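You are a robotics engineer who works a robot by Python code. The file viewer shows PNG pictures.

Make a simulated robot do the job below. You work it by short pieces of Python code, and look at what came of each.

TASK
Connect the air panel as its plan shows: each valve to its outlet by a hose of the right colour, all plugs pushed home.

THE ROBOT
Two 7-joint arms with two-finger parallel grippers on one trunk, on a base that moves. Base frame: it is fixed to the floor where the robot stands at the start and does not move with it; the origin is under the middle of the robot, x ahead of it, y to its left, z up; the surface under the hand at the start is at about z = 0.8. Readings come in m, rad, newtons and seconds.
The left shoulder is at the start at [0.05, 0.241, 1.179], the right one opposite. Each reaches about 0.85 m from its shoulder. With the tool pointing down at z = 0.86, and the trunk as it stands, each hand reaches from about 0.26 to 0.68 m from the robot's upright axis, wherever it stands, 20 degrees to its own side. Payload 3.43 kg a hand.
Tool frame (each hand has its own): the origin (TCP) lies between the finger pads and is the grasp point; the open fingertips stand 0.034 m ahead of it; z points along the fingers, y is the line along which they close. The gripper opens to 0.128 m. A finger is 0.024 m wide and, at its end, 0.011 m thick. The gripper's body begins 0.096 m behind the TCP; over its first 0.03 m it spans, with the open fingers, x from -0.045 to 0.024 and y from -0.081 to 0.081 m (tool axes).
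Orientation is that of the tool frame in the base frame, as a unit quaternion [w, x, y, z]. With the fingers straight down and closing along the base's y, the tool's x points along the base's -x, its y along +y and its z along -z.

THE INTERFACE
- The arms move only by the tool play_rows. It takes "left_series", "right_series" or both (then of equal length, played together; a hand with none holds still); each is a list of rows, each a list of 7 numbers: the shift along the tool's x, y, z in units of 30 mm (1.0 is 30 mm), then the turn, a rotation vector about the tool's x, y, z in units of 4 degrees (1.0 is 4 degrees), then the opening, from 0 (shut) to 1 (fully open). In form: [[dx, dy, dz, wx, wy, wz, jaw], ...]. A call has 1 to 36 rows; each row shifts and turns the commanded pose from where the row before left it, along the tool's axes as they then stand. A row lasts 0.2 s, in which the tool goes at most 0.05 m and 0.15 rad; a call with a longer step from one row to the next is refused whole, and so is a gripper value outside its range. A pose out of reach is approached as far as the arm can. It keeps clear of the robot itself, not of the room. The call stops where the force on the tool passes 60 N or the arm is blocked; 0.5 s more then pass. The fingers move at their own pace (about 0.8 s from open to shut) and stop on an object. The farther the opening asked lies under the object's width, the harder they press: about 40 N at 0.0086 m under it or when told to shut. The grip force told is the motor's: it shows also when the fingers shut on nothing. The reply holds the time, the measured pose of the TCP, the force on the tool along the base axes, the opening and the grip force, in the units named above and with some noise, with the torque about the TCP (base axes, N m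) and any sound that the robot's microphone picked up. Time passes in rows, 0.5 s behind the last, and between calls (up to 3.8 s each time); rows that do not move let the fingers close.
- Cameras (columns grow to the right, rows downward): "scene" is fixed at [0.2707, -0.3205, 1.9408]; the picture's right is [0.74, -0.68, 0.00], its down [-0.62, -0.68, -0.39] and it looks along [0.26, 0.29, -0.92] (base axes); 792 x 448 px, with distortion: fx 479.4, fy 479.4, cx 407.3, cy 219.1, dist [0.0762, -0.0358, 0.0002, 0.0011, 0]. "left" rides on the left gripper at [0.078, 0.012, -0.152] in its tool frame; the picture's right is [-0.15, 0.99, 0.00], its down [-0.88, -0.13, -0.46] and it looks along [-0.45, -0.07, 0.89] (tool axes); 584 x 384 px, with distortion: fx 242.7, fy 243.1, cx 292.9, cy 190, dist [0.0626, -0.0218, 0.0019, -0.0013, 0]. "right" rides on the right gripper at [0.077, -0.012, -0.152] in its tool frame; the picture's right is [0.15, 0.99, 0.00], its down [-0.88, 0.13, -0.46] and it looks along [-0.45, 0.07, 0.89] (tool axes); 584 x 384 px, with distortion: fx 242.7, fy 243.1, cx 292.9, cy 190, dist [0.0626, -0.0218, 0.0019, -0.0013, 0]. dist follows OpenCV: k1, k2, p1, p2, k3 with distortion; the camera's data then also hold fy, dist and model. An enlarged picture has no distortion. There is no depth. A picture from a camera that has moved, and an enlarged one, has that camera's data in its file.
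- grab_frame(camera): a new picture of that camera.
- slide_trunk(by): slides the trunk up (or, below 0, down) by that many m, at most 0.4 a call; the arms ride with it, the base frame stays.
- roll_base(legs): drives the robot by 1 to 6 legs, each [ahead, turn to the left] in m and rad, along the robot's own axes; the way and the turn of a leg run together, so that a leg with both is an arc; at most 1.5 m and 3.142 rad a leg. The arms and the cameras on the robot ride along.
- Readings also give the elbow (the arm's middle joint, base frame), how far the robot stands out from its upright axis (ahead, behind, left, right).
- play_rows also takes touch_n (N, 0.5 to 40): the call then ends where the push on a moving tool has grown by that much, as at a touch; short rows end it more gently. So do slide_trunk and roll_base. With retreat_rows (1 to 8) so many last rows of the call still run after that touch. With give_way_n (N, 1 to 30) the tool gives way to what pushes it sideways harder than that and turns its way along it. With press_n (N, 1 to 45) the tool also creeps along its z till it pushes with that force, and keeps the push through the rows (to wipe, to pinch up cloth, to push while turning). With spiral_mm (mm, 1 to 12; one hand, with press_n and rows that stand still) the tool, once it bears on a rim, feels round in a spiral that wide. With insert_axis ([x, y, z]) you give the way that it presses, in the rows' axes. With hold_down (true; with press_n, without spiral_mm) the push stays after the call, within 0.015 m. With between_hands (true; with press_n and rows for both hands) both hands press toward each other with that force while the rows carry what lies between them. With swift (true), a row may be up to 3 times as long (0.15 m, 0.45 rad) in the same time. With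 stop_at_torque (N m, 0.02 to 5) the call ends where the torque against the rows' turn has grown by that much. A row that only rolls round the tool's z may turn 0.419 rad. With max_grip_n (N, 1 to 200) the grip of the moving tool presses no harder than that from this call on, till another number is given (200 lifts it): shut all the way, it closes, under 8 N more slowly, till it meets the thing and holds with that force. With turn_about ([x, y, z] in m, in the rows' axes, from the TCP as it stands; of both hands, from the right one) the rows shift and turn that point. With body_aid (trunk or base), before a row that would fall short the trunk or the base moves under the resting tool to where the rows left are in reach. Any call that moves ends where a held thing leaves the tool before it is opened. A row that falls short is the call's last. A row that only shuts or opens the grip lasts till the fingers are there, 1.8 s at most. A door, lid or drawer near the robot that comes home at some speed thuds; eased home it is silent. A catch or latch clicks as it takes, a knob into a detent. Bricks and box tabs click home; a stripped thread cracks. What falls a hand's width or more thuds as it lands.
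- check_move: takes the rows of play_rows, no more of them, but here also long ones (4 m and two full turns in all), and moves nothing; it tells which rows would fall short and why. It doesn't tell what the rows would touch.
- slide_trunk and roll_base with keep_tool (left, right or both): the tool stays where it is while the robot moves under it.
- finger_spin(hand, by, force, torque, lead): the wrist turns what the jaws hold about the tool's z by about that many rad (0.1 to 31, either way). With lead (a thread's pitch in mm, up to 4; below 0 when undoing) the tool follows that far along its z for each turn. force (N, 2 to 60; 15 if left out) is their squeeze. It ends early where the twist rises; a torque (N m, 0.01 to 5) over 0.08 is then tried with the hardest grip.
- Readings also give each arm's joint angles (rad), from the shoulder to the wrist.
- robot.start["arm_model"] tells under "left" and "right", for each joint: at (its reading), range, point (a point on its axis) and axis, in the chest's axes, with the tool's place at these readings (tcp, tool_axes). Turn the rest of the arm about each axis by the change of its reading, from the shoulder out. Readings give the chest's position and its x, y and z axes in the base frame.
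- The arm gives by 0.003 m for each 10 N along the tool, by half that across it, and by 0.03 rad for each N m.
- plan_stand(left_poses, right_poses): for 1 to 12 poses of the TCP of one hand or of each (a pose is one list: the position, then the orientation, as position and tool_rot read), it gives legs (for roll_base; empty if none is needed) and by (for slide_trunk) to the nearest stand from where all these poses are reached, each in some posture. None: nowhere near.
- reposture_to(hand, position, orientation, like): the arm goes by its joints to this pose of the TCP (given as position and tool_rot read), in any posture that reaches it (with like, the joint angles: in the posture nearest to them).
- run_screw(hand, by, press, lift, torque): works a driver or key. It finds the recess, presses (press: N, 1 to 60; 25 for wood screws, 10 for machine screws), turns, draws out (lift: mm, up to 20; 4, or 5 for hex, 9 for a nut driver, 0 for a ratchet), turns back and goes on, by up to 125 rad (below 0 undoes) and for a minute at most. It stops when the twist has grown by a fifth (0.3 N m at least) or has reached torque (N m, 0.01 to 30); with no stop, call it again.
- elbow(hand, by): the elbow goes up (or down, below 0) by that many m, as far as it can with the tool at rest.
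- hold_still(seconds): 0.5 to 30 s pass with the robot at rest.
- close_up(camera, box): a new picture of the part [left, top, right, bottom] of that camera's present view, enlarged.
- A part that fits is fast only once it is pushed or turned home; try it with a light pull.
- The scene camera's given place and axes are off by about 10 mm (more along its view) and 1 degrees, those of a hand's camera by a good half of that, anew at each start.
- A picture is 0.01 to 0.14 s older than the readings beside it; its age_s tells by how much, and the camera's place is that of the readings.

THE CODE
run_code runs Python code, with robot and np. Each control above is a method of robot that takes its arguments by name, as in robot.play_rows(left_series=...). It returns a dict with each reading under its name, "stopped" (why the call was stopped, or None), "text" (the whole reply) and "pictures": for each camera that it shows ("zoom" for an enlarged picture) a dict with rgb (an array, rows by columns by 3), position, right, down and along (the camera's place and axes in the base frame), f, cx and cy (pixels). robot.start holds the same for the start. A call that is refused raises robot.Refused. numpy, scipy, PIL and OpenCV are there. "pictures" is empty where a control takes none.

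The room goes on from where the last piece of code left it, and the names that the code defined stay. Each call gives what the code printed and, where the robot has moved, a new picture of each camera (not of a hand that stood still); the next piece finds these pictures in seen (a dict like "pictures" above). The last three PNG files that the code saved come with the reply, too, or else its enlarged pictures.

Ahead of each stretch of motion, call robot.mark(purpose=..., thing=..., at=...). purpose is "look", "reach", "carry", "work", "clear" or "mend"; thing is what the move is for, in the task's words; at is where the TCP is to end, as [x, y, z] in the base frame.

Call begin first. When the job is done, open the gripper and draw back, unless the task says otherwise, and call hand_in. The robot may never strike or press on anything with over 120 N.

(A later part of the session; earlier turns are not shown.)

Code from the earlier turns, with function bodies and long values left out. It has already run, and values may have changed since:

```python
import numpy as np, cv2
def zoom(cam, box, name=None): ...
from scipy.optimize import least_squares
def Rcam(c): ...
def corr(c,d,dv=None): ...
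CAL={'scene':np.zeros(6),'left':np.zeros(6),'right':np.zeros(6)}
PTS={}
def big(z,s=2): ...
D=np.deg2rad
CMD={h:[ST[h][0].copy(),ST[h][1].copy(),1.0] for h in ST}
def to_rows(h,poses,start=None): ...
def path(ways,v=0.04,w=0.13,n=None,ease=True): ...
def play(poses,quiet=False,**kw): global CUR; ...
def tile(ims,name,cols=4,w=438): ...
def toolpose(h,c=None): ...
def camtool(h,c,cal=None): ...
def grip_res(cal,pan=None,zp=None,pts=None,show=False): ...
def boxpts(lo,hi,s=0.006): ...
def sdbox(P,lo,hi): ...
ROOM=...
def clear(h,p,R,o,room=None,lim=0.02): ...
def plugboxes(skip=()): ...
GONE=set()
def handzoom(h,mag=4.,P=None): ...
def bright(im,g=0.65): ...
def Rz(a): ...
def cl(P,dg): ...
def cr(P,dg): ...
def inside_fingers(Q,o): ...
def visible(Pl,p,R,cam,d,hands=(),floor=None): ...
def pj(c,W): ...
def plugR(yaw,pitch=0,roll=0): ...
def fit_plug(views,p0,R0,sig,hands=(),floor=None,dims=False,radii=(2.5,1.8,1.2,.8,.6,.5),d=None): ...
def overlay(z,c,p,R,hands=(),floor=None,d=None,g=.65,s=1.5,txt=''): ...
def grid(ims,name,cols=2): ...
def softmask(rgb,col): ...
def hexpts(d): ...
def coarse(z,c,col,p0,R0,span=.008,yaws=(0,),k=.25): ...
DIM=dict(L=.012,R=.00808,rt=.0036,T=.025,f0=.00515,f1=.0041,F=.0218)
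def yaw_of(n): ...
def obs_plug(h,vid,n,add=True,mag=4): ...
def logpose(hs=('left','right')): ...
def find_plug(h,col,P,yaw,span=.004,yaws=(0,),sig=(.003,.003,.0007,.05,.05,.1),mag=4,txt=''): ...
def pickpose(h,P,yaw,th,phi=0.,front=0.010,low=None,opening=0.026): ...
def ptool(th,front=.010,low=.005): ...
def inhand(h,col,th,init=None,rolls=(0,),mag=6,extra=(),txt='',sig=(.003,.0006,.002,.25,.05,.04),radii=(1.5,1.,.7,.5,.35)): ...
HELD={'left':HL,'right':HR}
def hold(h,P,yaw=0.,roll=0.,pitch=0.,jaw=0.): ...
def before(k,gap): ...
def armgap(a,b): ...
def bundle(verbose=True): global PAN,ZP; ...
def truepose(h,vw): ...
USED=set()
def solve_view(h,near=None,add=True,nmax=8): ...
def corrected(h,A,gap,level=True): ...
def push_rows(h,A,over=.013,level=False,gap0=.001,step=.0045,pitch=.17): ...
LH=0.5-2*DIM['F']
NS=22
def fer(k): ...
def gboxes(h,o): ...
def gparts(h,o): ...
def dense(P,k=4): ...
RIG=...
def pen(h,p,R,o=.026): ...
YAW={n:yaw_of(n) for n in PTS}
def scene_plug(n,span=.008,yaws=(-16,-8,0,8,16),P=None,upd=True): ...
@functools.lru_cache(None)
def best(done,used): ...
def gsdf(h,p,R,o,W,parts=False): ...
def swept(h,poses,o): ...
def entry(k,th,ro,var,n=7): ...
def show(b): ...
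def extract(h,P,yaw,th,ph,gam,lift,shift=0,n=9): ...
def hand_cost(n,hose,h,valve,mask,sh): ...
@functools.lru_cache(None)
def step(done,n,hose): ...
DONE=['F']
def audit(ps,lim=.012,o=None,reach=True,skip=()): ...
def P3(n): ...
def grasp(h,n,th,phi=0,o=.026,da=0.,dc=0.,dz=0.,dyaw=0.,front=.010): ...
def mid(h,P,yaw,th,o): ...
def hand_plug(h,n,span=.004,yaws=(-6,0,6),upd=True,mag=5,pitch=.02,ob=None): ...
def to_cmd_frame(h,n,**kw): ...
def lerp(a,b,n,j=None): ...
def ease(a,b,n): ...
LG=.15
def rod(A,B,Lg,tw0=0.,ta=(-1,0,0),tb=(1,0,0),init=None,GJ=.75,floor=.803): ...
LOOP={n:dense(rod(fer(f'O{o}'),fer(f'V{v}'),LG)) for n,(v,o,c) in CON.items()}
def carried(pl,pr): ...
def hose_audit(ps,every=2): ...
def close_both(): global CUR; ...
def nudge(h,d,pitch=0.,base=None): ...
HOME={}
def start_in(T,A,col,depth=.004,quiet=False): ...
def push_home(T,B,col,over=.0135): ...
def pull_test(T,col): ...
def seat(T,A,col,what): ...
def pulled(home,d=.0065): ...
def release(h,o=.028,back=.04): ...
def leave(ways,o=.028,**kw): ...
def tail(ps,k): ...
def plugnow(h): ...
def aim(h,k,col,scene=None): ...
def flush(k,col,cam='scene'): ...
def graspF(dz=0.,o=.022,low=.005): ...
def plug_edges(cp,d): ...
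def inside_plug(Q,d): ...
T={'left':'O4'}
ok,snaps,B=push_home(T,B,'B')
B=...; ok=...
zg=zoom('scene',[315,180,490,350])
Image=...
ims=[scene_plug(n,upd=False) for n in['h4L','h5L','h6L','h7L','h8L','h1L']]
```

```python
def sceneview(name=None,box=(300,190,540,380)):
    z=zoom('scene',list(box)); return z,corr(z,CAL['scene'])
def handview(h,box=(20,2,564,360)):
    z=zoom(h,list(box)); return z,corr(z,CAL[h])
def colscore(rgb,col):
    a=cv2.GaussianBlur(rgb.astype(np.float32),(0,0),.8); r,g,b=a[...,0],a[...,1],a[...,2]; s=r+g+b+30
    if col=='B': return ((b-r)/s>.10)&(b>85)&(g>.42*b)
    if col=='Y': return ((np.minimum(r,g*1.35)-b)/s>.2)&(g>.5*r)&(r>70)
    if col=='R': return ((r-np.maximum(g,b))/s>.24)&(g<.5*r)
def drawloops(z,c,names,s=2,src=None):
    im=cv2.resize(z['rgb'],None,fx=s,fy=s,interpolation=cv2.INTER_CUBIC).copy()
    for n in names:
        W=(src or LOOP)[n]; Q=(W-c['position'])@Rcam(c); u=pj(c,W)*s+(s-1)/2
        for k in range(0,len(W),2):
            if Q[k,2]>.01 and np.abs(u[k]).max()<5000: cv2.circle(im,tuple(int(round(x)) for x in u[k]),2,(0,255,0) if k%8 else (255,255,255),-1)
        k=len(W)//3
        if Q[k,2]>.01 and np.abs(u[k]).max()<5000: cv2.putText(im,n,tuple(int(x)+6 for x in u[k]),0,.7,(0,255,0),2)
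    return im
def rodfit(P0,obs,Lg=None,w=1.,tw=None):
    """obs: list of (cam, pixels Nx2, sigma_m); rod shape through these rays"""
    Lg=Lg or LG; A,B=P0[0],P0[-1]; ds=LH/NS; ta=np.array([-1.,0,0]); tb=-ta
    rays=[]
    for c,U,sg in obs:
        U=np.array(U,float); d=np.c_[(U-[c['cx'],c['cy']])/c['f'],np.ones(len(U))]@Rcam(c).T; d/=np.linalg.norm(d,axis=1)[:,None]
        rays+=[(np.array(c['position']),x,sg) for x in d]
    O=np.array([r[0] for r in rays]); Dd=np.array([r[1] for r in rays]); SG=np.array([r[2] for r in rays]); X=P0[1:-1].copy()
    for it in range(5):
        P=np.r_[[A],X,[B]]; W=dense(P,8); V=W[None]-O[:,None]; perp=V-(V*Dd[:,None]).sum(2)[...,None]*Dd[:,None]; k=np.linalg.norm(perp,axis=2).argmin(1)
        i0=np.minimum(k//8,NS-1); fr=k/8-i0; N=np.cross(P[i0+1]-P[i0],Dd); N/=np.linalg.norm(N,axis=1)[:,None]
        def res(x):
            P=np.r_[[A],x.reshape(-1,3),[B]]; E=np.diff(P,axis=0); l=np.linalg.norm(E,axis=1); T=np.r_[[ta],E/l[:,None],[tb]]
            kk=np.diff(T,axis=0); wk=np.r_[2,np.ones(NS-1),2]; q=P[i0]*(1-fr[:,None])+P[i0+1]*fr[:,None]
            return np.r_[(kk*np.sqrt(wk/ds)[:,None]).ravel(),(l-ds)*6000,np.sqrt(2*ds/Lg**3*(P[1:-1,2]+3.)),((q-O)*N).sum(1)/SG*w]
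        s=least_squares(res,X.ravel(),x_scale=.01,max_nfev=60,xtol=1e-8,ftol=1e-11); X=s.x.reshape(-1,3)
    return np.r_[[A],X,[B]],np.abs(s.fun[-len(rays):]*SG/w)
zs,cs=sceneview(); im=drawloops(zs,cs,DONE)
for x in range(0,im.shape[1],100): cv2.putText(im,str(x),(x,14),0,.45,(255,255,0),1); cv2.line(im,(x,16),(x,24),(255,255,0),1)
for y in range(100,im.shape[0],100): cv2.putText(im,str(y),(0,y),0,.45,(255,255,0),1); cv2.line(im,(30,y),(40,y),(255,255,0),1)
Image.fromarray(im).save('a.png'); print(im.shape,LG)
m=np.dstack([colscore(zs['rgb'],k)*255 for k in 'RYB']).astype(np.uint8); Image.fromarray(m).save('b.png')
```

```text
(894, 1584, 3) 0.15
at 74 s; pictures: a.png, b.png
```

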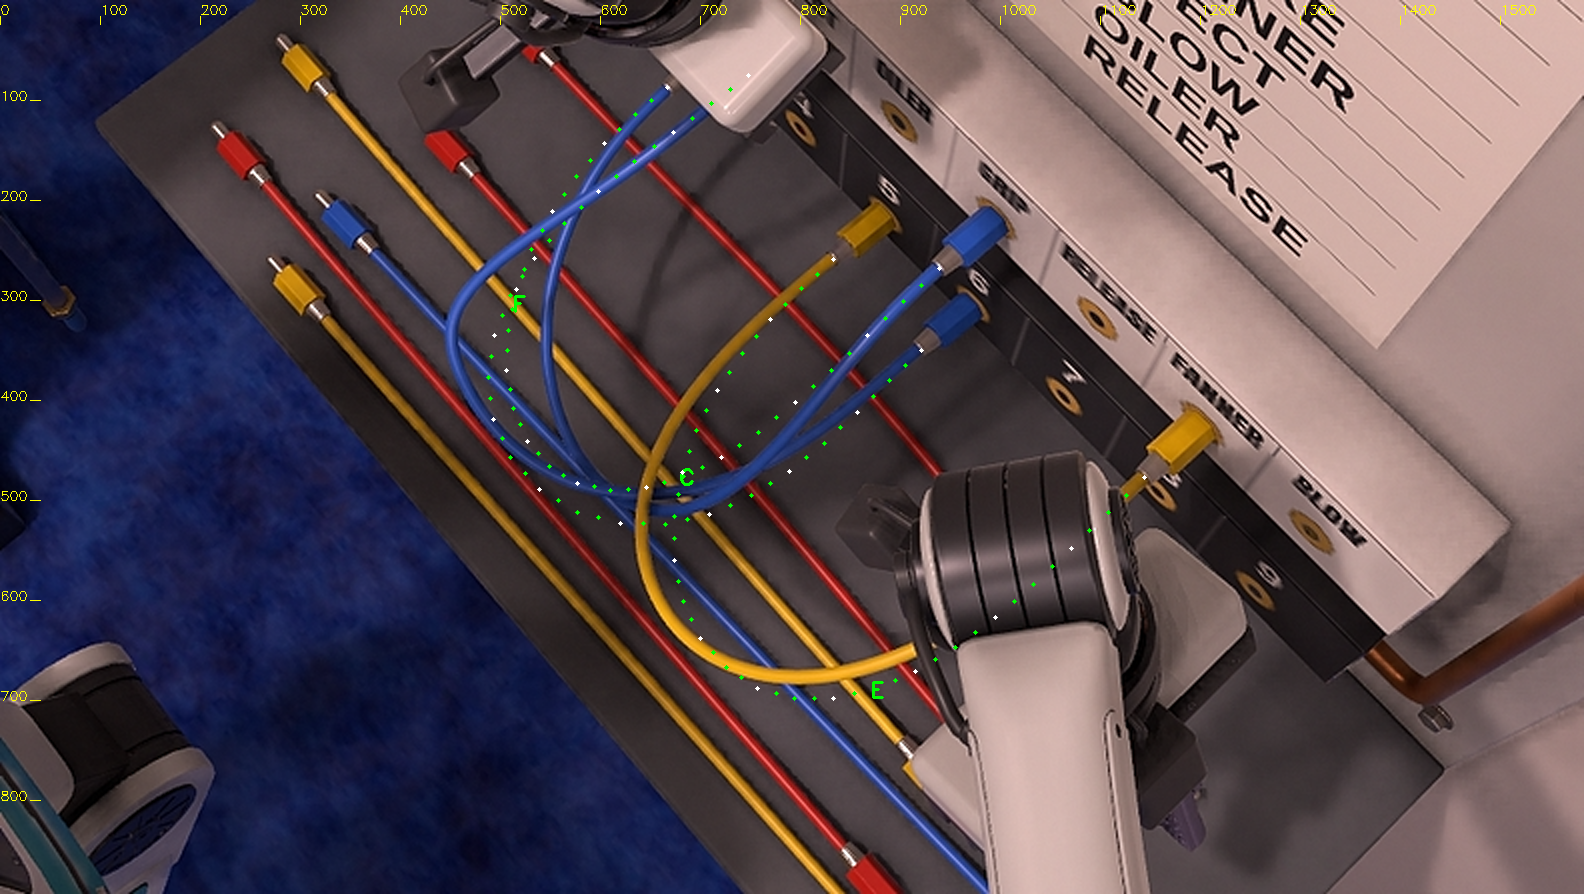

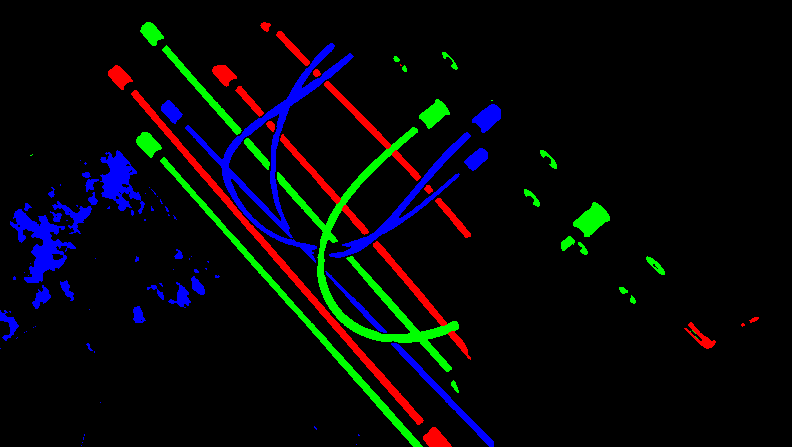

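```python
def px(L,s=2): return (np.array(L,float)-(s-1)/2)/s
AN={'F':[(660,141),(600,188),(540,225),(490,262),(460,305),(452,345),(467,395),(500,440),(550,475),(610,492),(690,490),(760,465),(840,410),(890,370)],
'C':[(880,322),(820,395),(770,458),(720,498),(670,512),(620,502),(580,470),(552,410),(546,350),(555,280),(575,215),(610,148)],
'E':[(900,657),(840,673),(780,677),(720,660),(670,620),(645,560),(645,490),(668,430),(720,360),(780,303)]}
MODEL={n:LOOP[n].copy() for n in LOOP}
for n in AN:
    P,e=rodfit(MODEL[n][::4],[(cs,px(AN[n]),.002)]); LOOP[n]=dense(P); print(n,np.round(e*1e3,1)); print(np.round(P[::2],3).tolist())
zl,cl=handview('left'); zr,cr=handview('right')
Image.fromarray(drawloops(zs,cs,DONE)).save('a.png')
grid([drawloops(zl,cl,DONE,1.5),drawloops(zr,cr,DONE,1.5)],'b.png',2)
```

```text
F [0.4 1.1 0.4 0.7 0.3 0.9 0.3 0.  0.2 0.1 0.2 0.6 0.5 1.3]
[[0.555, 0.001, 1.036], [0.514, 0.003, 1.032], [0.474, 0.009, 1.023], [0.436, 0.018, 1.01], [0.401, 0.017, 0.988], [0.381, -0.004, 0.96], [0.383, -0.037, 0.935], [0.402, -0.07, 0.921], [0.434, -0.096, 0.916], [0.473, -0.11, 0.918], [0.514, -0.116, 0.923], [0.555, -0.119, 0.926]]
C [0.7 0.3 0.4 0.2 0.1 0.3 0.1 0.2 0.1 0.2 0.1 0.1]
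[[0.555, -0.119, 1.036], [0.514, -0.12, 1.029], [0.477, -0.124, 1.012], [0.445, -0.123, 0.986], [0.419, -0.11, 0.956], [0.405, -0.084, 0.928], [0.403, -0.048, 0.907], [0.417, -0.011, 0.897], [0.444, 0.02, 0.898], [0.477, 0.043, 0.908], [0.515, 0.056, 0.92], [0.555, 0.061, 0.926]]
E [0.2 0.1 0.2 0.1 0.4 0.  0.1 0.3 0.  0.1]
[[0.555, -0.239, 1.036], [0.514, -0.238, 1.03], [0.475, -0.233, 1.018], [0.438, -0.222, 1.002], [0.408, -0.202, 0.982], [0.388, -0.172, 0.962], [0.385, -0.135, 0.944], [0.401, -0.099, 0.931], [0.433, -0.074, 0.925], [0.472, -0.061, 0.923], [0.514, -0.058, 0.924], [0.555, -0.059, 0.926]]
at 74 s; pictures: a.png, b.png
```

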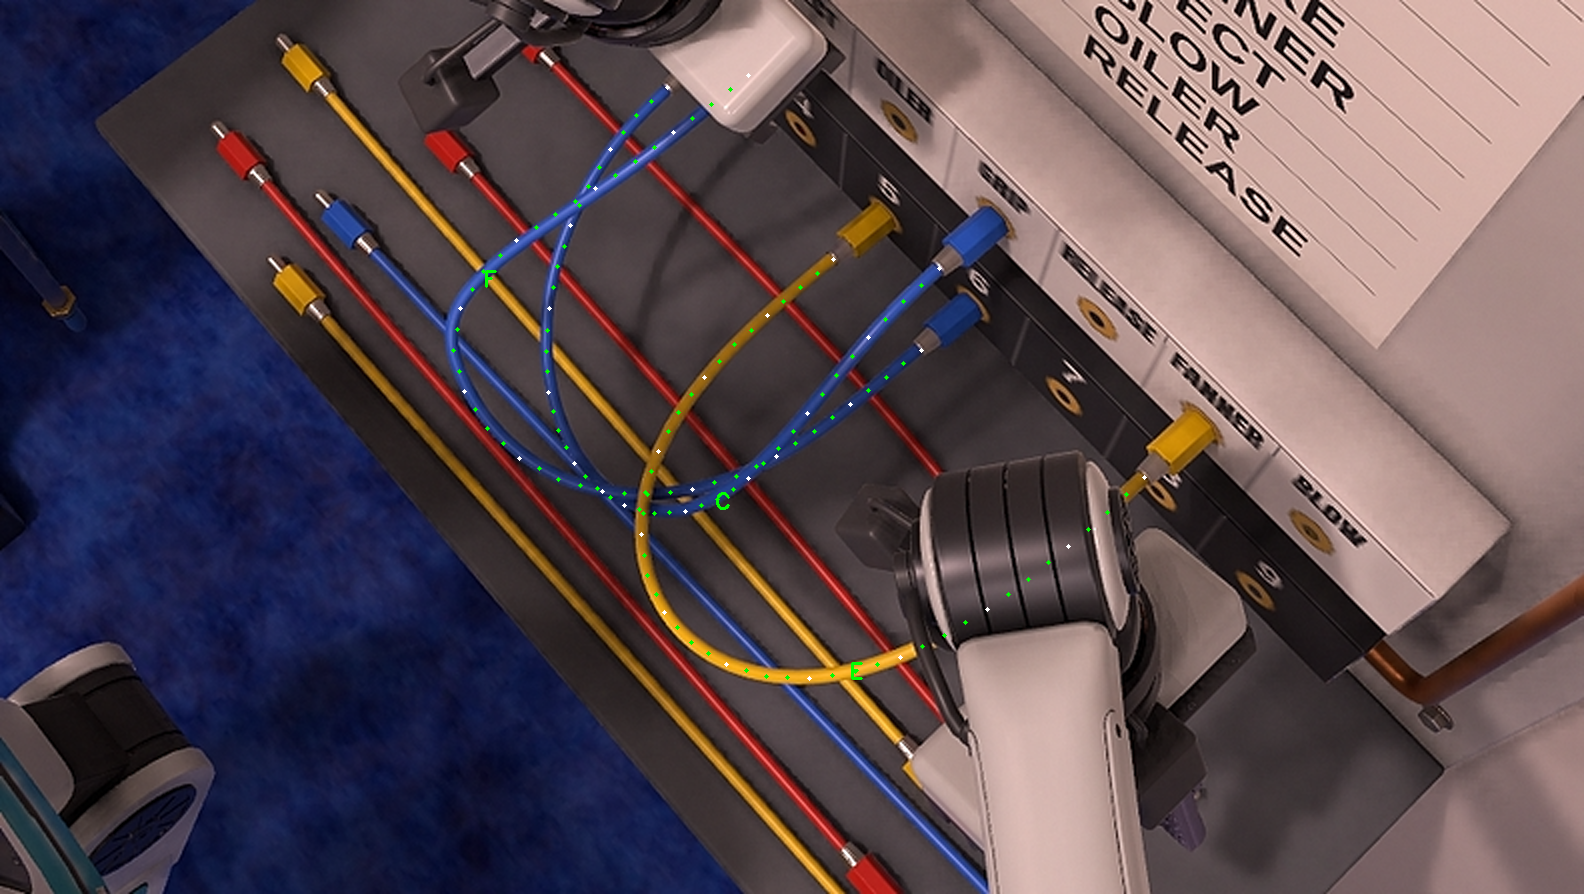

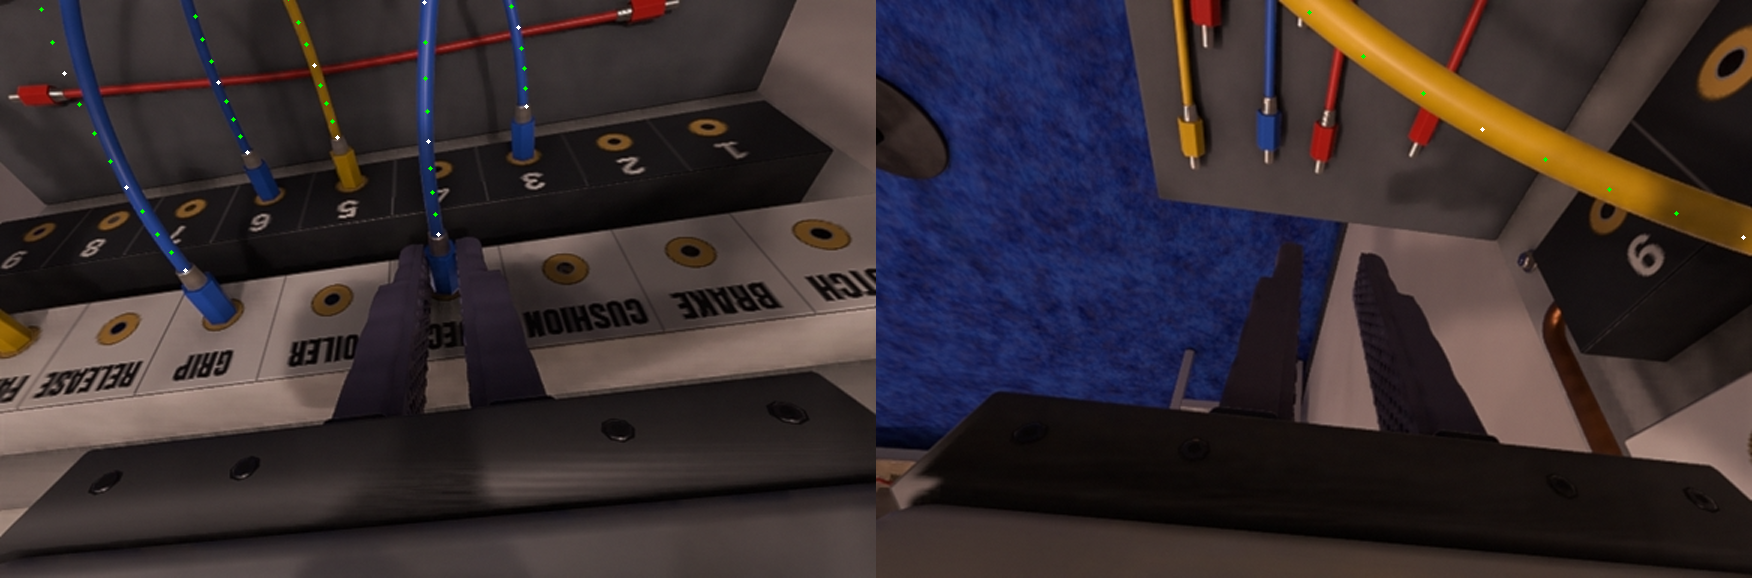

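```python
im=to_cmd_frame('right','h4R'); Image.fromarray(im).save('a.png')
TL=5
def pad(ps,h,tailrows):
    N=len(next(iter(ps.values()))); ps[h]=[tuple(CMD[h])]*(N-len(tailrows))+tailrows; return ps
hovL=grasp('left','h4L',TL,0,o=.024,dz=.04); hovR=grasp('right','h4R',22,2,o=.026,dz=.04)
ps=leave({'left':[mid('left',(.515,.07,1.085),25,16,.026),mid('left',(.482,.15,.99),72,8,.024),grasp('left','h4L',TL,0,o=.024,dz=.10,da=.004),hovL]},v=.045,w=.14)
pad(ps,'right',ease(tuple(CMD['right']),hovR,5))
audit(tail(ps,3),reach=False); print(robot.check_move(**{h+'_series':to_rows(h,ps[h]) for h in ps})['text'])
def loopd(h,pose,o=None):
    out={}
    for n in DONE:
        d=gsdf(h,pose[0],pose[1],o or max(pose[2]*.128,.015),LOOP[n],True); out[n]={k:round(float(v-.003)*1e3) for k,v in d.items() if v<.035}
    return {n:v for n,v in out.items() if v}
for dz in(.13,.10,.07,.04,.02,0):
    print(dz,loopd('left',grasp('left','h4L',TL,0,o=.024,dz=dz)),loopd('right',grasp('right','h4R',22,2,dz=dz)))
```

```text
right h4R [ 0.4685 -0.3439  0.8077] moved [ 0.9  1.9 -0.2] yaw -90.5 pitch 0.2 165 0.8
left 17 rows; room {} loops {}
right 17 rows; room {} loops {'E': (-7, 'stalk', 16)}
hand gap 0.129 at 0
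every row is in reach
0.13 {} {}
0.1 {} {'E': {'body': 24, 'wrist': 24}}
0.07 {} {'E': {'body': 15, 'cam': 14, 'stalk': 18, 'wrist': 11}}
0.04 {'F': {'cam': 21}} {'E': {'body': 25, 'cam': 3, 'stalk': -7, 'wrist': 1}}
0.02 {'F': {'cam': 20}} {'E': {'cam': 9, 'stalk': -5, 'wrist': -6}}
0 {'F': {'cam': 19}} {'E': {'cam': 15, 'stalk': 12, 'wrist': -13}}
at 74 s; pictures: scene, a.png
```

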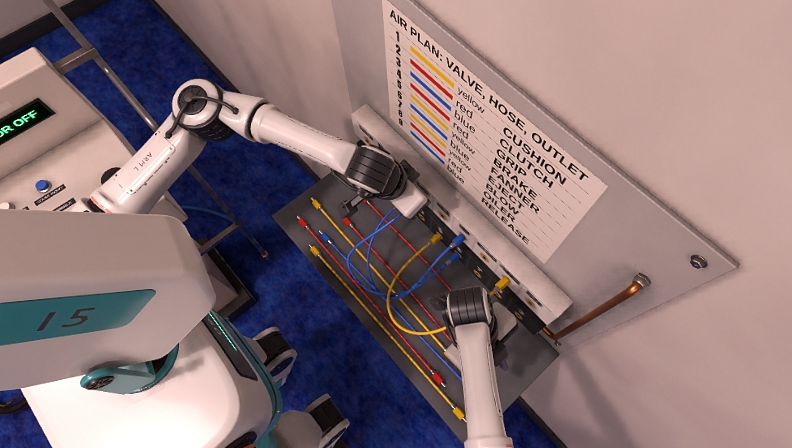

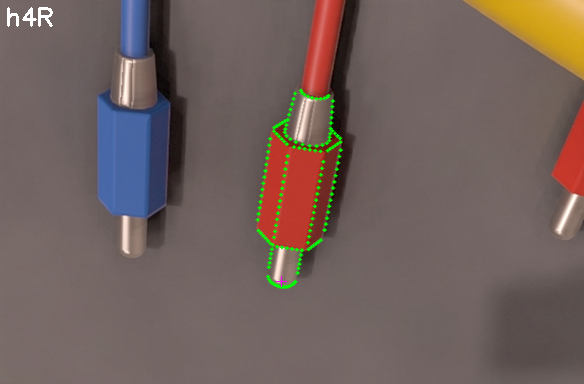

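```python
robot.mark(purpose='reach',thing='red hose for valve 8 to OILER',at=grasp('left','h4L',TL,0,o=.024)[0].tolist())
r=play(ps); print(r['text'][:600])
ims=[to_cmd_frame('left','h4L'),to_cmd_frame('right','h4R')]
zl,cl=handview('left'); zr,cr=handview('right')
grid(ims+[drawloops(zl,cl,DONE,1),drawloops(zr,cr,DONE,1)],'a.png',2); logpose()
zs,cs=sceneview(); Image.fromarray(drawloops(zs,cs,DONE,1.5)).save('b.png')
```

```text
t 78.8 stopped: None
  left [0.4774 0.15   0.8756] err mm [ 1.   0.5 -1.3] rot err deg [ 0.11  0.06 -0.03] F [-0.5, -0.3, 0.0] open 0.0238 grip 0.0 q [1.599, 0.52, -1.833, 1.63, -1.6, 1.401, -0.454]
  right [ 0.4642 -0.3307  0.8774] err mm [ 0.7 -0.8 -1.3] rot err deg [-0.34 -0.08  0.01] F [-0.1, -0.2, -0.4] open 0.0265 grip 0.0 q [1.625, 0.838, -1.92, 1.775, -1.852, 1.56, -0.581]
  | left joints allow a turn about the tool's z of: [2.443, -3.316]
  | right joints allow a turn about the tool's z of: [3.665, -2.443]
time: 78.8
left_position: [0.4774, 0.15, 0.8756]
left_tool_rot: [-0.031, 0.709, -0.704, -0.032]
left_contact_force: [-0.5, -0.3, 0.0]
left_torque: [-0.03, 0.0, 0.01]
left_opening: 0.0238
left_grip_force: 0.0
left_joint angles: [1.599, 0.52, -1.833, 1.63, -1.6, 1.401, -0.454]
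left_elbow: [0.3294, 0.3774, 1.1845]
right_position: [0.4642, -0.3307, 0.8774]
right_tool_rot: [0.149, 0.699, 0.688, -0.125]
right_contact_force: [-0.1, -0.2, -0.4]
right_torque: [-0.02, 0.0, 0.03]
right_opening: 0.0265
right_grip_force: 0.0
right_joint angles: [1.625, 0.838, -1.92, 1.775, -1.852, 1.56, -0.581]
right_elbow
left h4L [0.4757 0.1538 0.8074] moved [-0.7 -0.6 -0.5] yaw 90.4 pitch 0.3 164 0.88
right h4R [ 0.4677 -0.3439  0.807 ] moved [ 3.3 -0.1 -1. ] yaw -90.4 pitch -0.6 160 0.73
left cam-cmd [-0.6 -1.6 -2.1] read-cmd [ 1.   0.5 -1.3] rot [ 0.04  0.1  -0.17]
right cam-cmd [ 1.9 -0.1 -3. ] read-cmd [ 0.7 -0.8 -1.3] rot [-0.15 -0.13  0.06]
at 79 s; pictures: scene, right, left, a.png, b.png
```

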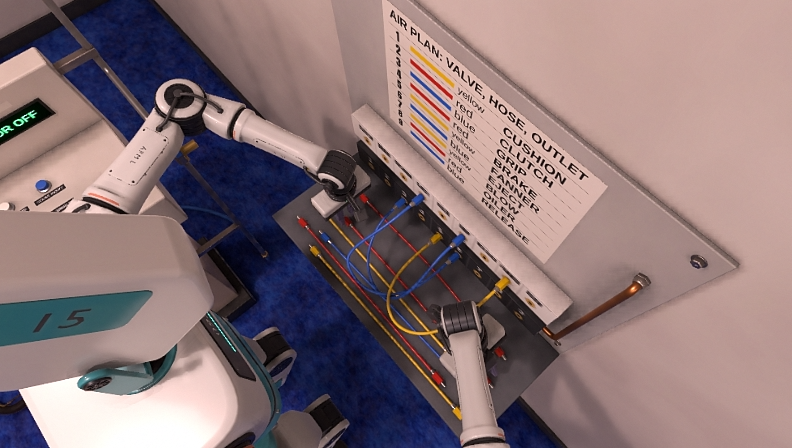

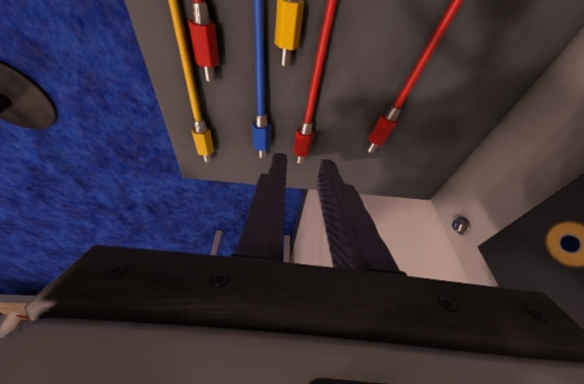

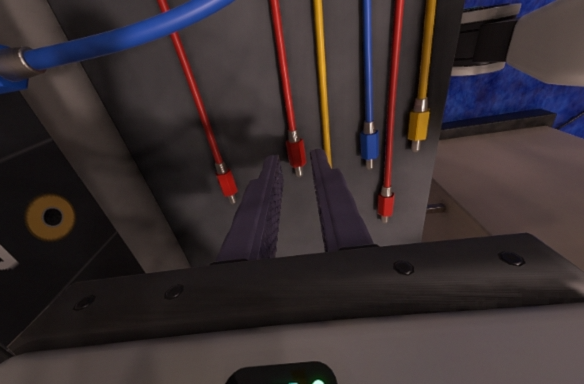

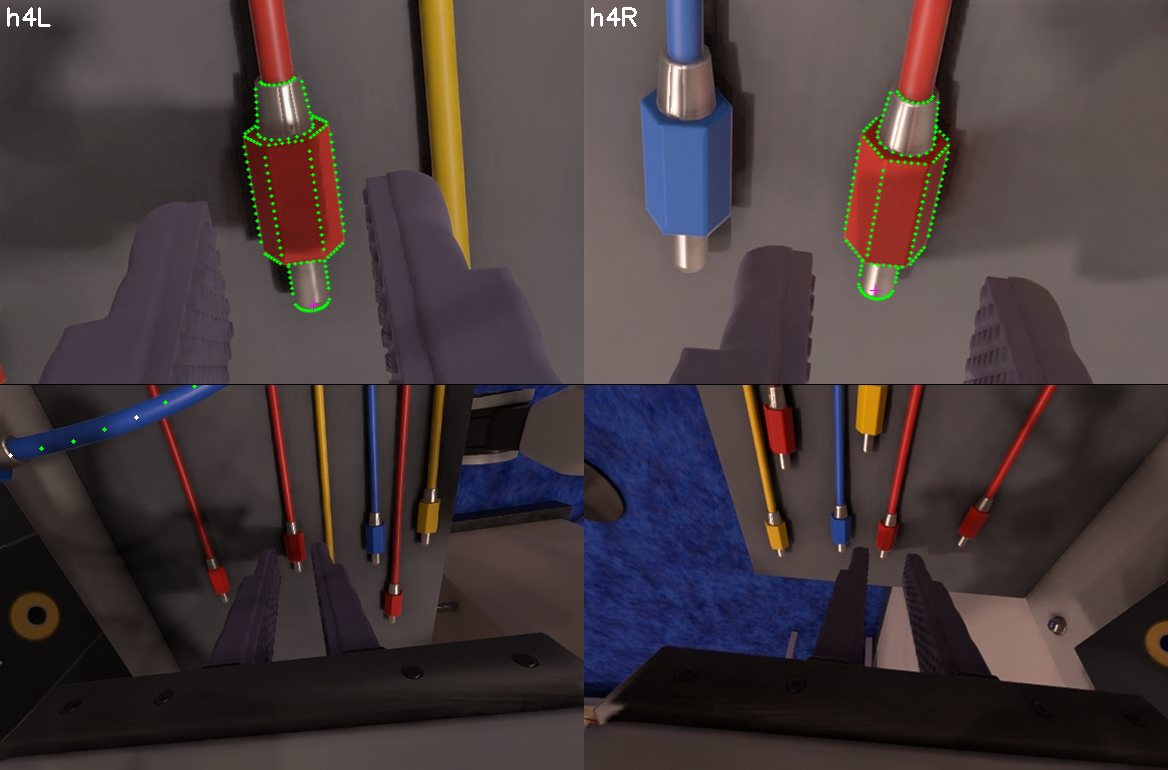

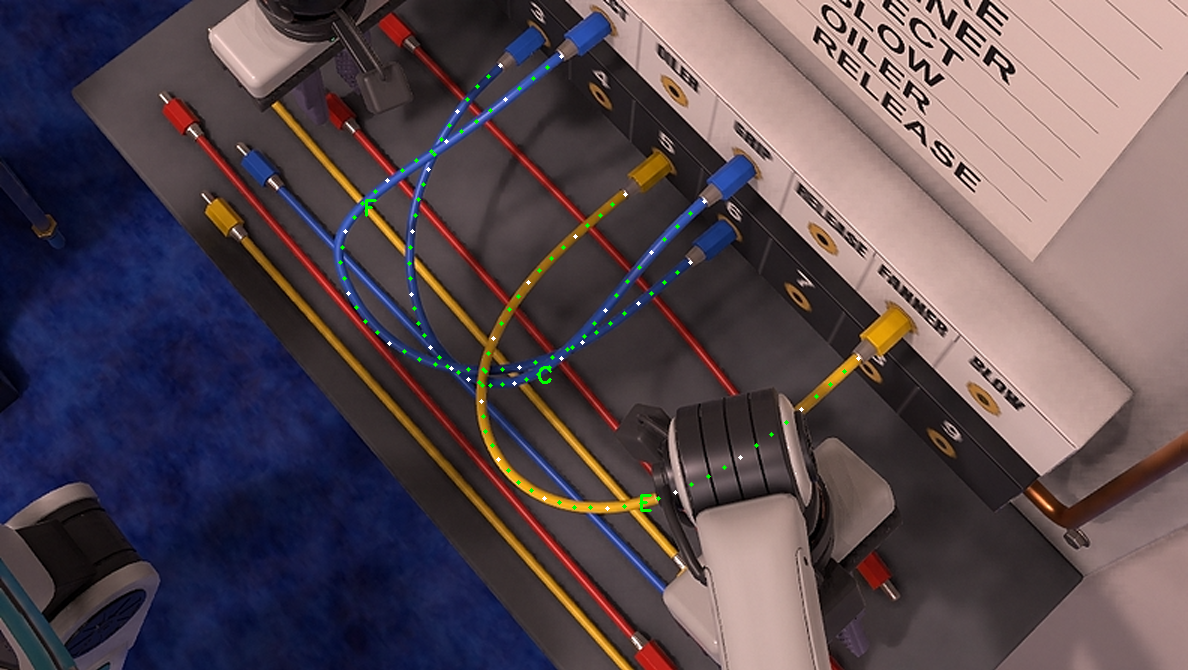

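```python
gL=grasp('left','h4L',TL,0,o=.024,dz=.0008,dc=-.0005); gR=grasp('right','h4R',22,2,o=.026,dz=.0011)
robot.mark(purpose='reach',thing='red hose for valve 8 to OILER',at=gL[0].tolist())
ps={'left':ease(tuple(CMD['left']),gL,4),'right':ease(tuple(CMD['right']),gR,4)}
r=play(ps)
if max(abs(r[h+'_contact_force'][2]) for h in ps)<8 and not r['stopped']:
    r=close_both()
    HELD['left'],a=inhand('left','R',D(TL),rolls=(0,)); HELD['right'],b=inhand('right','R',D(22),rolls=(0,))
    grid([a,b],'a.png',2)
zs,cs=sceneview(); Image.fromarray(drawloops(zs,cs,DONE,1.5)).save('b.png')
```

```text
t 80.1 stopped: None
  left [0.477  0.1498 0.837 ] err mm [ 0.2 -0.7 -0.7] rot err deg [ 0.11  0.06 -0.03] F [-0.3, 0.2, 0.0] open 0.0238 grip 0.1 q [1.555, 0.503, -1.89, 1.595, -1.634, 1.325, -0.456]
  right [ 0.4672 -0.3296  0.8386] err mm [ 2.4  0.4 -1.2] rot err deg [-0.34 -0.08 -0.13] F [0.1, 0.5, 0.3] open 0.0265 grip 0.0 q [1.553, 0.813, -1.941, 1.73, -1.901, 1.496, -0.565]
  | left joints allow a turn about the tool's z of: [2.443, -3.491]
  | right joints allow a turn about the tool's z of: [3.665, -2.443]
t 81.2 stopped: None
  left [0.477  0.1499 0.837 ] err mm [ 0.2 -0.6 -0.7] rot err deg [ 0.02 -0.02 -0.03] F [-0.6, -0.4, 0.2] open 0.0142 grip 40.0 q [1.555, 0.503, -1.89, 1.597, -1.634, 1.325, -0.456]
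  right [ 0.4673 -0.3295  0.8381] err mm [ 2.5  0.5 -1.7] rot err deg [-0.01 -0.22 -0.01] F [1.4, -0.1, -0.4] open 0.0143 grip 40.2 q [1.553, 0.813, -1.941, 1.73, -1.902, 1.494, -0.564]
  | left joints allow a turn about the tool's z of: [2.443, -3.491]
  | right joints allow a turn about the tool's z of: [3.665, -2.443]
left plug in tool [-1.6  0.2 29. ] vs plan (a,side,up) [-0.8  0.2  1.1] yaw 0.4 pitch 0.1 roll -2.1 131 0.95
right plug in tool [-2.1 -0.5 33.8] vs plan (a,side,up) [ 0.7 -0.5  0.5] yaw -0.1 pitch -0.3 roll -2.1 102 0.87
at 81 s; pictures: scene, right, left, a.png, b.png
```

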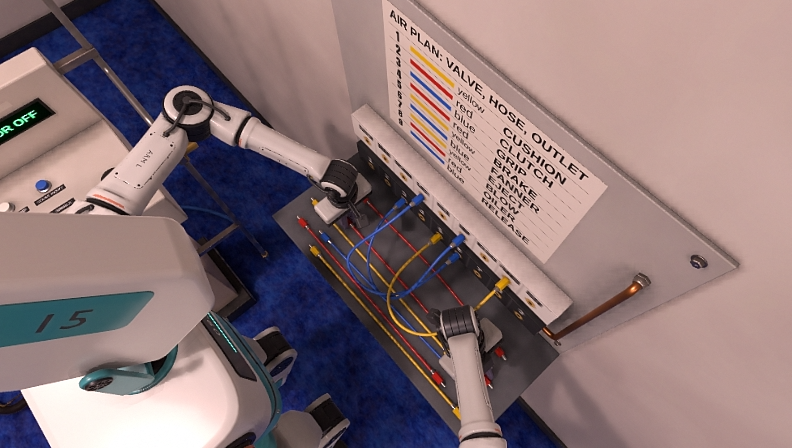

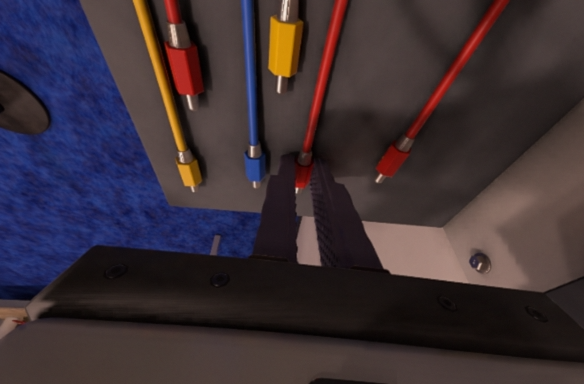

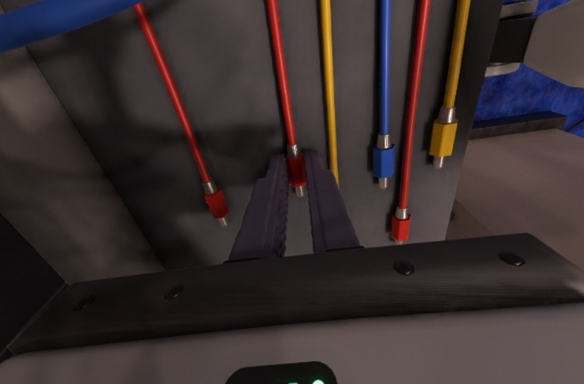

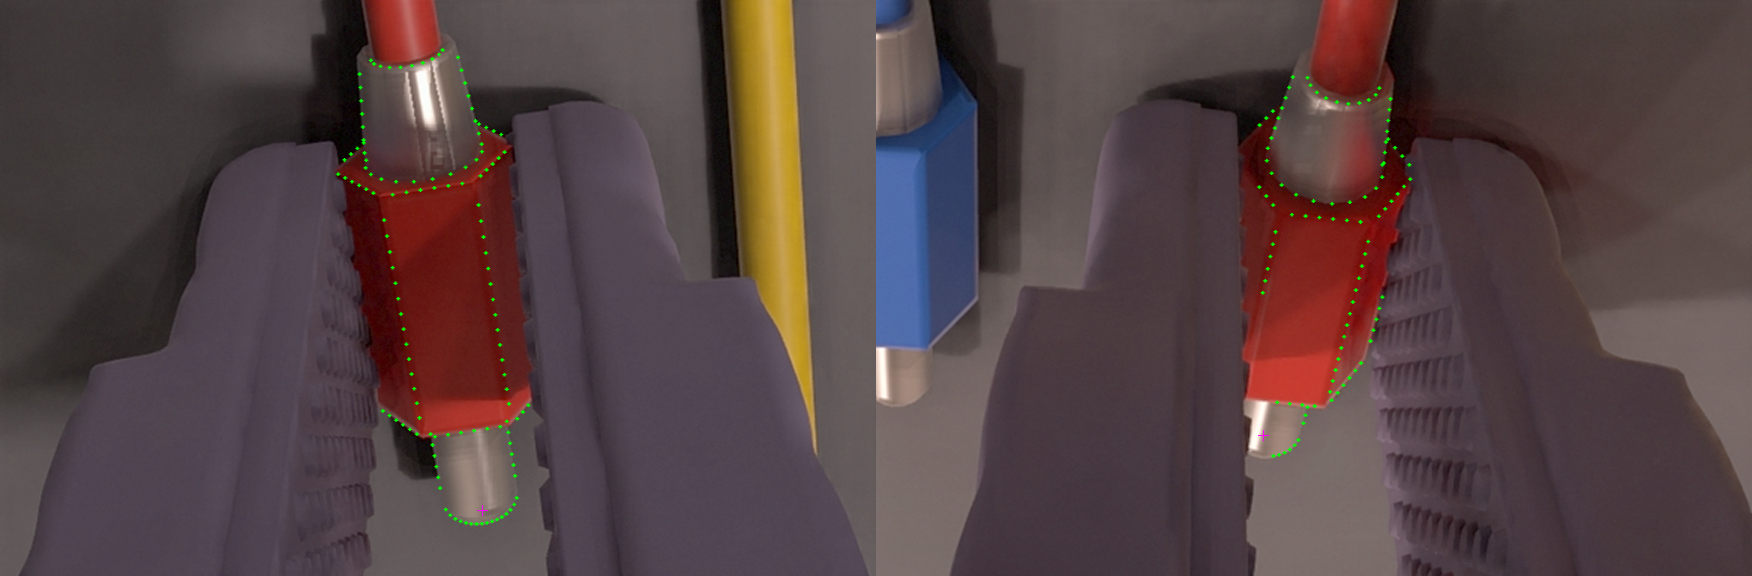

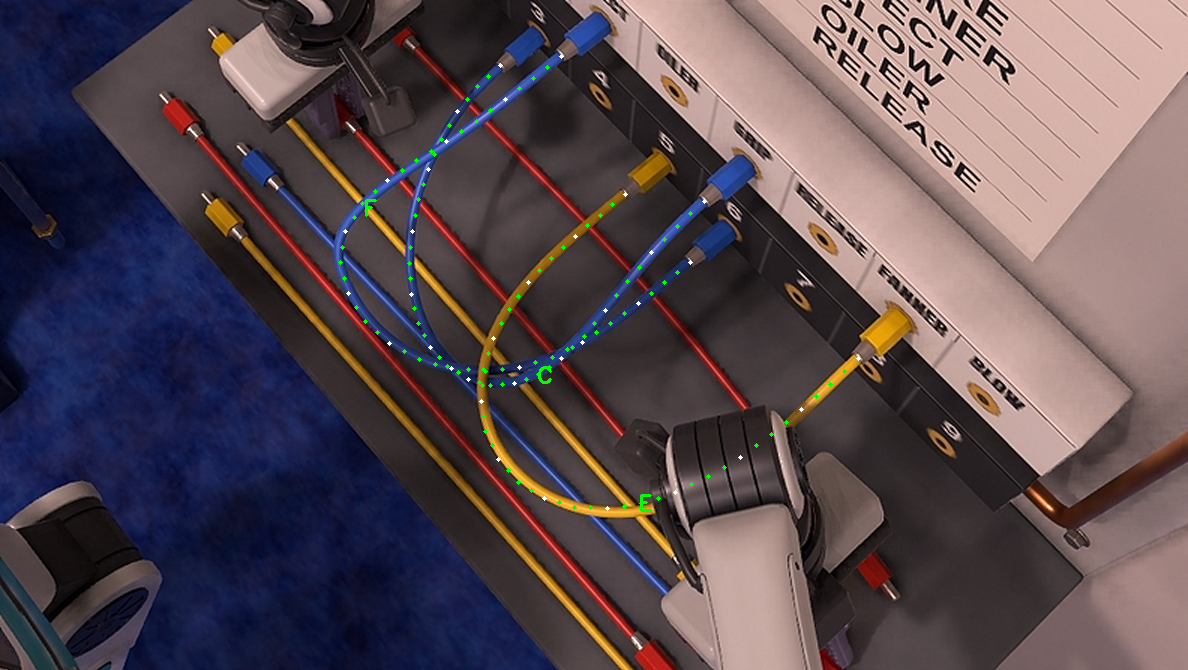

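```python
cL,yL=plugnow('left'); cR,yR=plugnow('right'); print(cL,yL,cR,yR)
RR=40
def HL(P,yaw,roll=0,pitch=0): return hold('left',P,D(yaw),D(roll),D(pitch))
def HR(P,yaw,roll=0,pitch=0): return hold('right',P,D(yaw),D(roll),D(pitch))
def up(h,d): return (CMD[h][0]+np.array(d),CMD[h][1],0)
WL=[up('left',[0,0,.05]),up('left',[-.004,0,.09]),HL((.43,.145,.905),78),HL((.405,.125,.925),52),HL((.41,.085,1.0),22),HL((.44,.01,1.075),4),HL((.49,-.052,1.072),0),HL((.535,-.059,1.042),0),HL(before('O5',.009),0)]
WR=[up('right',[0,.005,.05]),up('right',[-.002,.007,.09]),HR((.425,-.335,.905),-78),HR((.405,-.33,.915),-52,6),HR((.41,-.315,.925),-22,18),HR((.44,-.29,.93),-4,32),HR((.49,-.255,.928),0,RR),HR((.535,-.24,.926),0,RR),HR(before('V8',.009),0,RR)]
ps=path({'left':WL,'right':WR},v=.04,w=.13)
audit(ps); hose_audit(ps,2)
for rr in(30,35,40,45):
    g=HR(before('V8',-.013),0,rr); print(rr,clear('right',g[0],g[1],.015,lim=.03),loopd('right',g))
g=HL(before('O5',-.013),0); print(clear('left',g[0],g[1],.015,lim=.03),loopd('left',g))
```

```text
[0.4766 0.1547 0.8089] 90.81624900679971 [ 0.4653 -0.3446  0.8093] -90.51846994707023
left 20 rows; room {} loops {}
right 20 rows; room {} loops {'E': (-8, 'wrist', 0)}
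hand gap 0.172 at 19
every row is in reach
0 span 0.454 low [ 0.472 -0.094  0.809] mid [ 0.472 -0.094  0.809] minx 0.466 {'C': 0.084, 'E': 0.113, 'F': 0.108}
2 span 0.448 low [ 0.465 -0.091  0.862] mid [ 0.465 -0.091  0.862] minx 0.461 {'C': 0.021, 'E': 0.059, 'F': 0.054}
4 span 0.436 low [ 0.375 -0.096  0.86 ] mid [ 0.375 -0.096  0.86 ] minx 0.375 {'C': 0.039, 'E': 0.075, 'F': 0.063}
6 span 0.427 low [ 0.335 -0.1    0.878] mid [ 0.335 -0.1    0.878] minx 0.335 {'C': 0.066, 'E': 0.08, 'F': 0.064}
8 span 0.416 low [ 0.318 -0.124  0.896] mid [ 0.318 -0.103  0.896] minx 0.318 {'C': 0.08, 'E': 0.081, 'F': 0.061}
10 span 0.403 low [ 0.317 -0.189  0.915] mid [ 0.309 -0.107  0.921] minx 0.309 {'C': 0.092, 'E': 0.08, 'F': 0.055}
12 span 0.385 low [ 0.342 -0.268  0.925] mid [ 0.299 -0.113  0.945] minx 0.299 {'C': 0.107, 'E': 0.084, 'F': 0.056}
14 span 0.346 low [ 0.391 -0.288  0.929] mid [ 0.297 -0.125  0.972] minx 0.297 {'C': 0.119, 'E': 0.085, 'F': 0.066}
16 span 0.265 low [ 0.373 -0.245  0.925] mid [ 0.303 -0.134  0.963] minx 0.303 {'C': 0.104, 'E': 0.077, 'F': 0.074}
18 span 0.214 low [ 0.398 -0.212  0.912] mid [ 0.352 -0.129  0.938] minx 0.352 {'C': 0.05, 'E': 0.034, 'F': 0.059}
30 {'finger-vblock': 3.4, 'lump-oblock': 17.4} {'E': {'f3': 26, 'body': 19}}
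35 {'finger-vblock': 3.4, 'lump-oblock': 17.4} {'E': {'body': 24}}
40 {'finger-vblock': 3.4, 'lump-oblock': 17.4} {'E': {'body': 30}}
45 {'finger-vblock': 3.4, 'lump-oblock': 17.4} {}
{'finger-oblock': 1.6, 'lump-wall': 13.0, 'wrist-wall': 21.8} {}
at 81 s; pictures: scene
```

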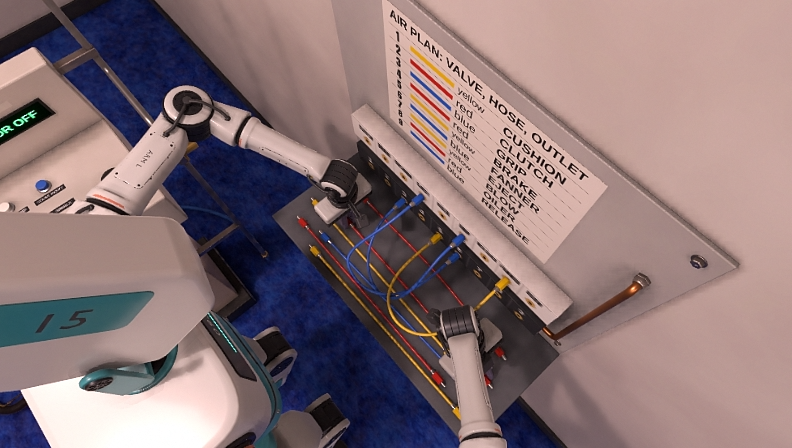

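```python
robot.mark(purpose='carry',thing='red hose to valve 8 and OILER',at=WL[-1][0].tolist())
RR=35
WR[5:]=[HR((.44,-.29,.93),-4,28),HR((.49,-.255,.928),0,RR),HR((.535,-.24,.926),0,RR),HR(before('V8',.009),0,RR)]
ps={'left':ease(tuple(CMD['left']),WL[1],4),'right':ease(tuple(CMD['right']),WR[1],4)}
r=play(ps); print('pop' in r['text'], [l for l in r['text'].split('\n') if 'sound' in l or 'heard' in l])
zl,cl=handview('left'); zr,cr=handview('right')
grid([drawloops(zl,cl,DONE,1.3),drawloops(zr,cr,DONE,1.3)],'a.png',2)
zs,cs=sceneview(); Image.fromarray(drawloops(zs,cs,DONE,1.5)).save('b.png')
```

```text
t 82.5 stopped: None
  left [0.4735 0.1506 0.9267] err mm [ 0.7  0.1 -1. ] rot err deg [ 0.11  0.06 -0.03] F [-0.5, -0.5, -1.0] open 0.0142 grip 39.8 q [1.702, 0.545, -1.798, 1.672, -1.513, 1.482, -0.454]
  right [ 0.4638 -0.324   0.9291] err mm [ 1.  -1.  -0.7] rot err deg [-0.26 -0.16 -0.11] F [0.2, 0.5, -0.6] open 0.0143 grip 39.7 q [1.707, 0.853, -1.85, 1.817, -1.777, 1.677, -0.597]
  | left joints allow a turn about the tool's z of: [2.443, -3.491]
  | right joints allow a turn about the tool's z of: [3.665, -2.269]
False []
at 82 s; pictures: scene, right, left, a.png, b.png
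```

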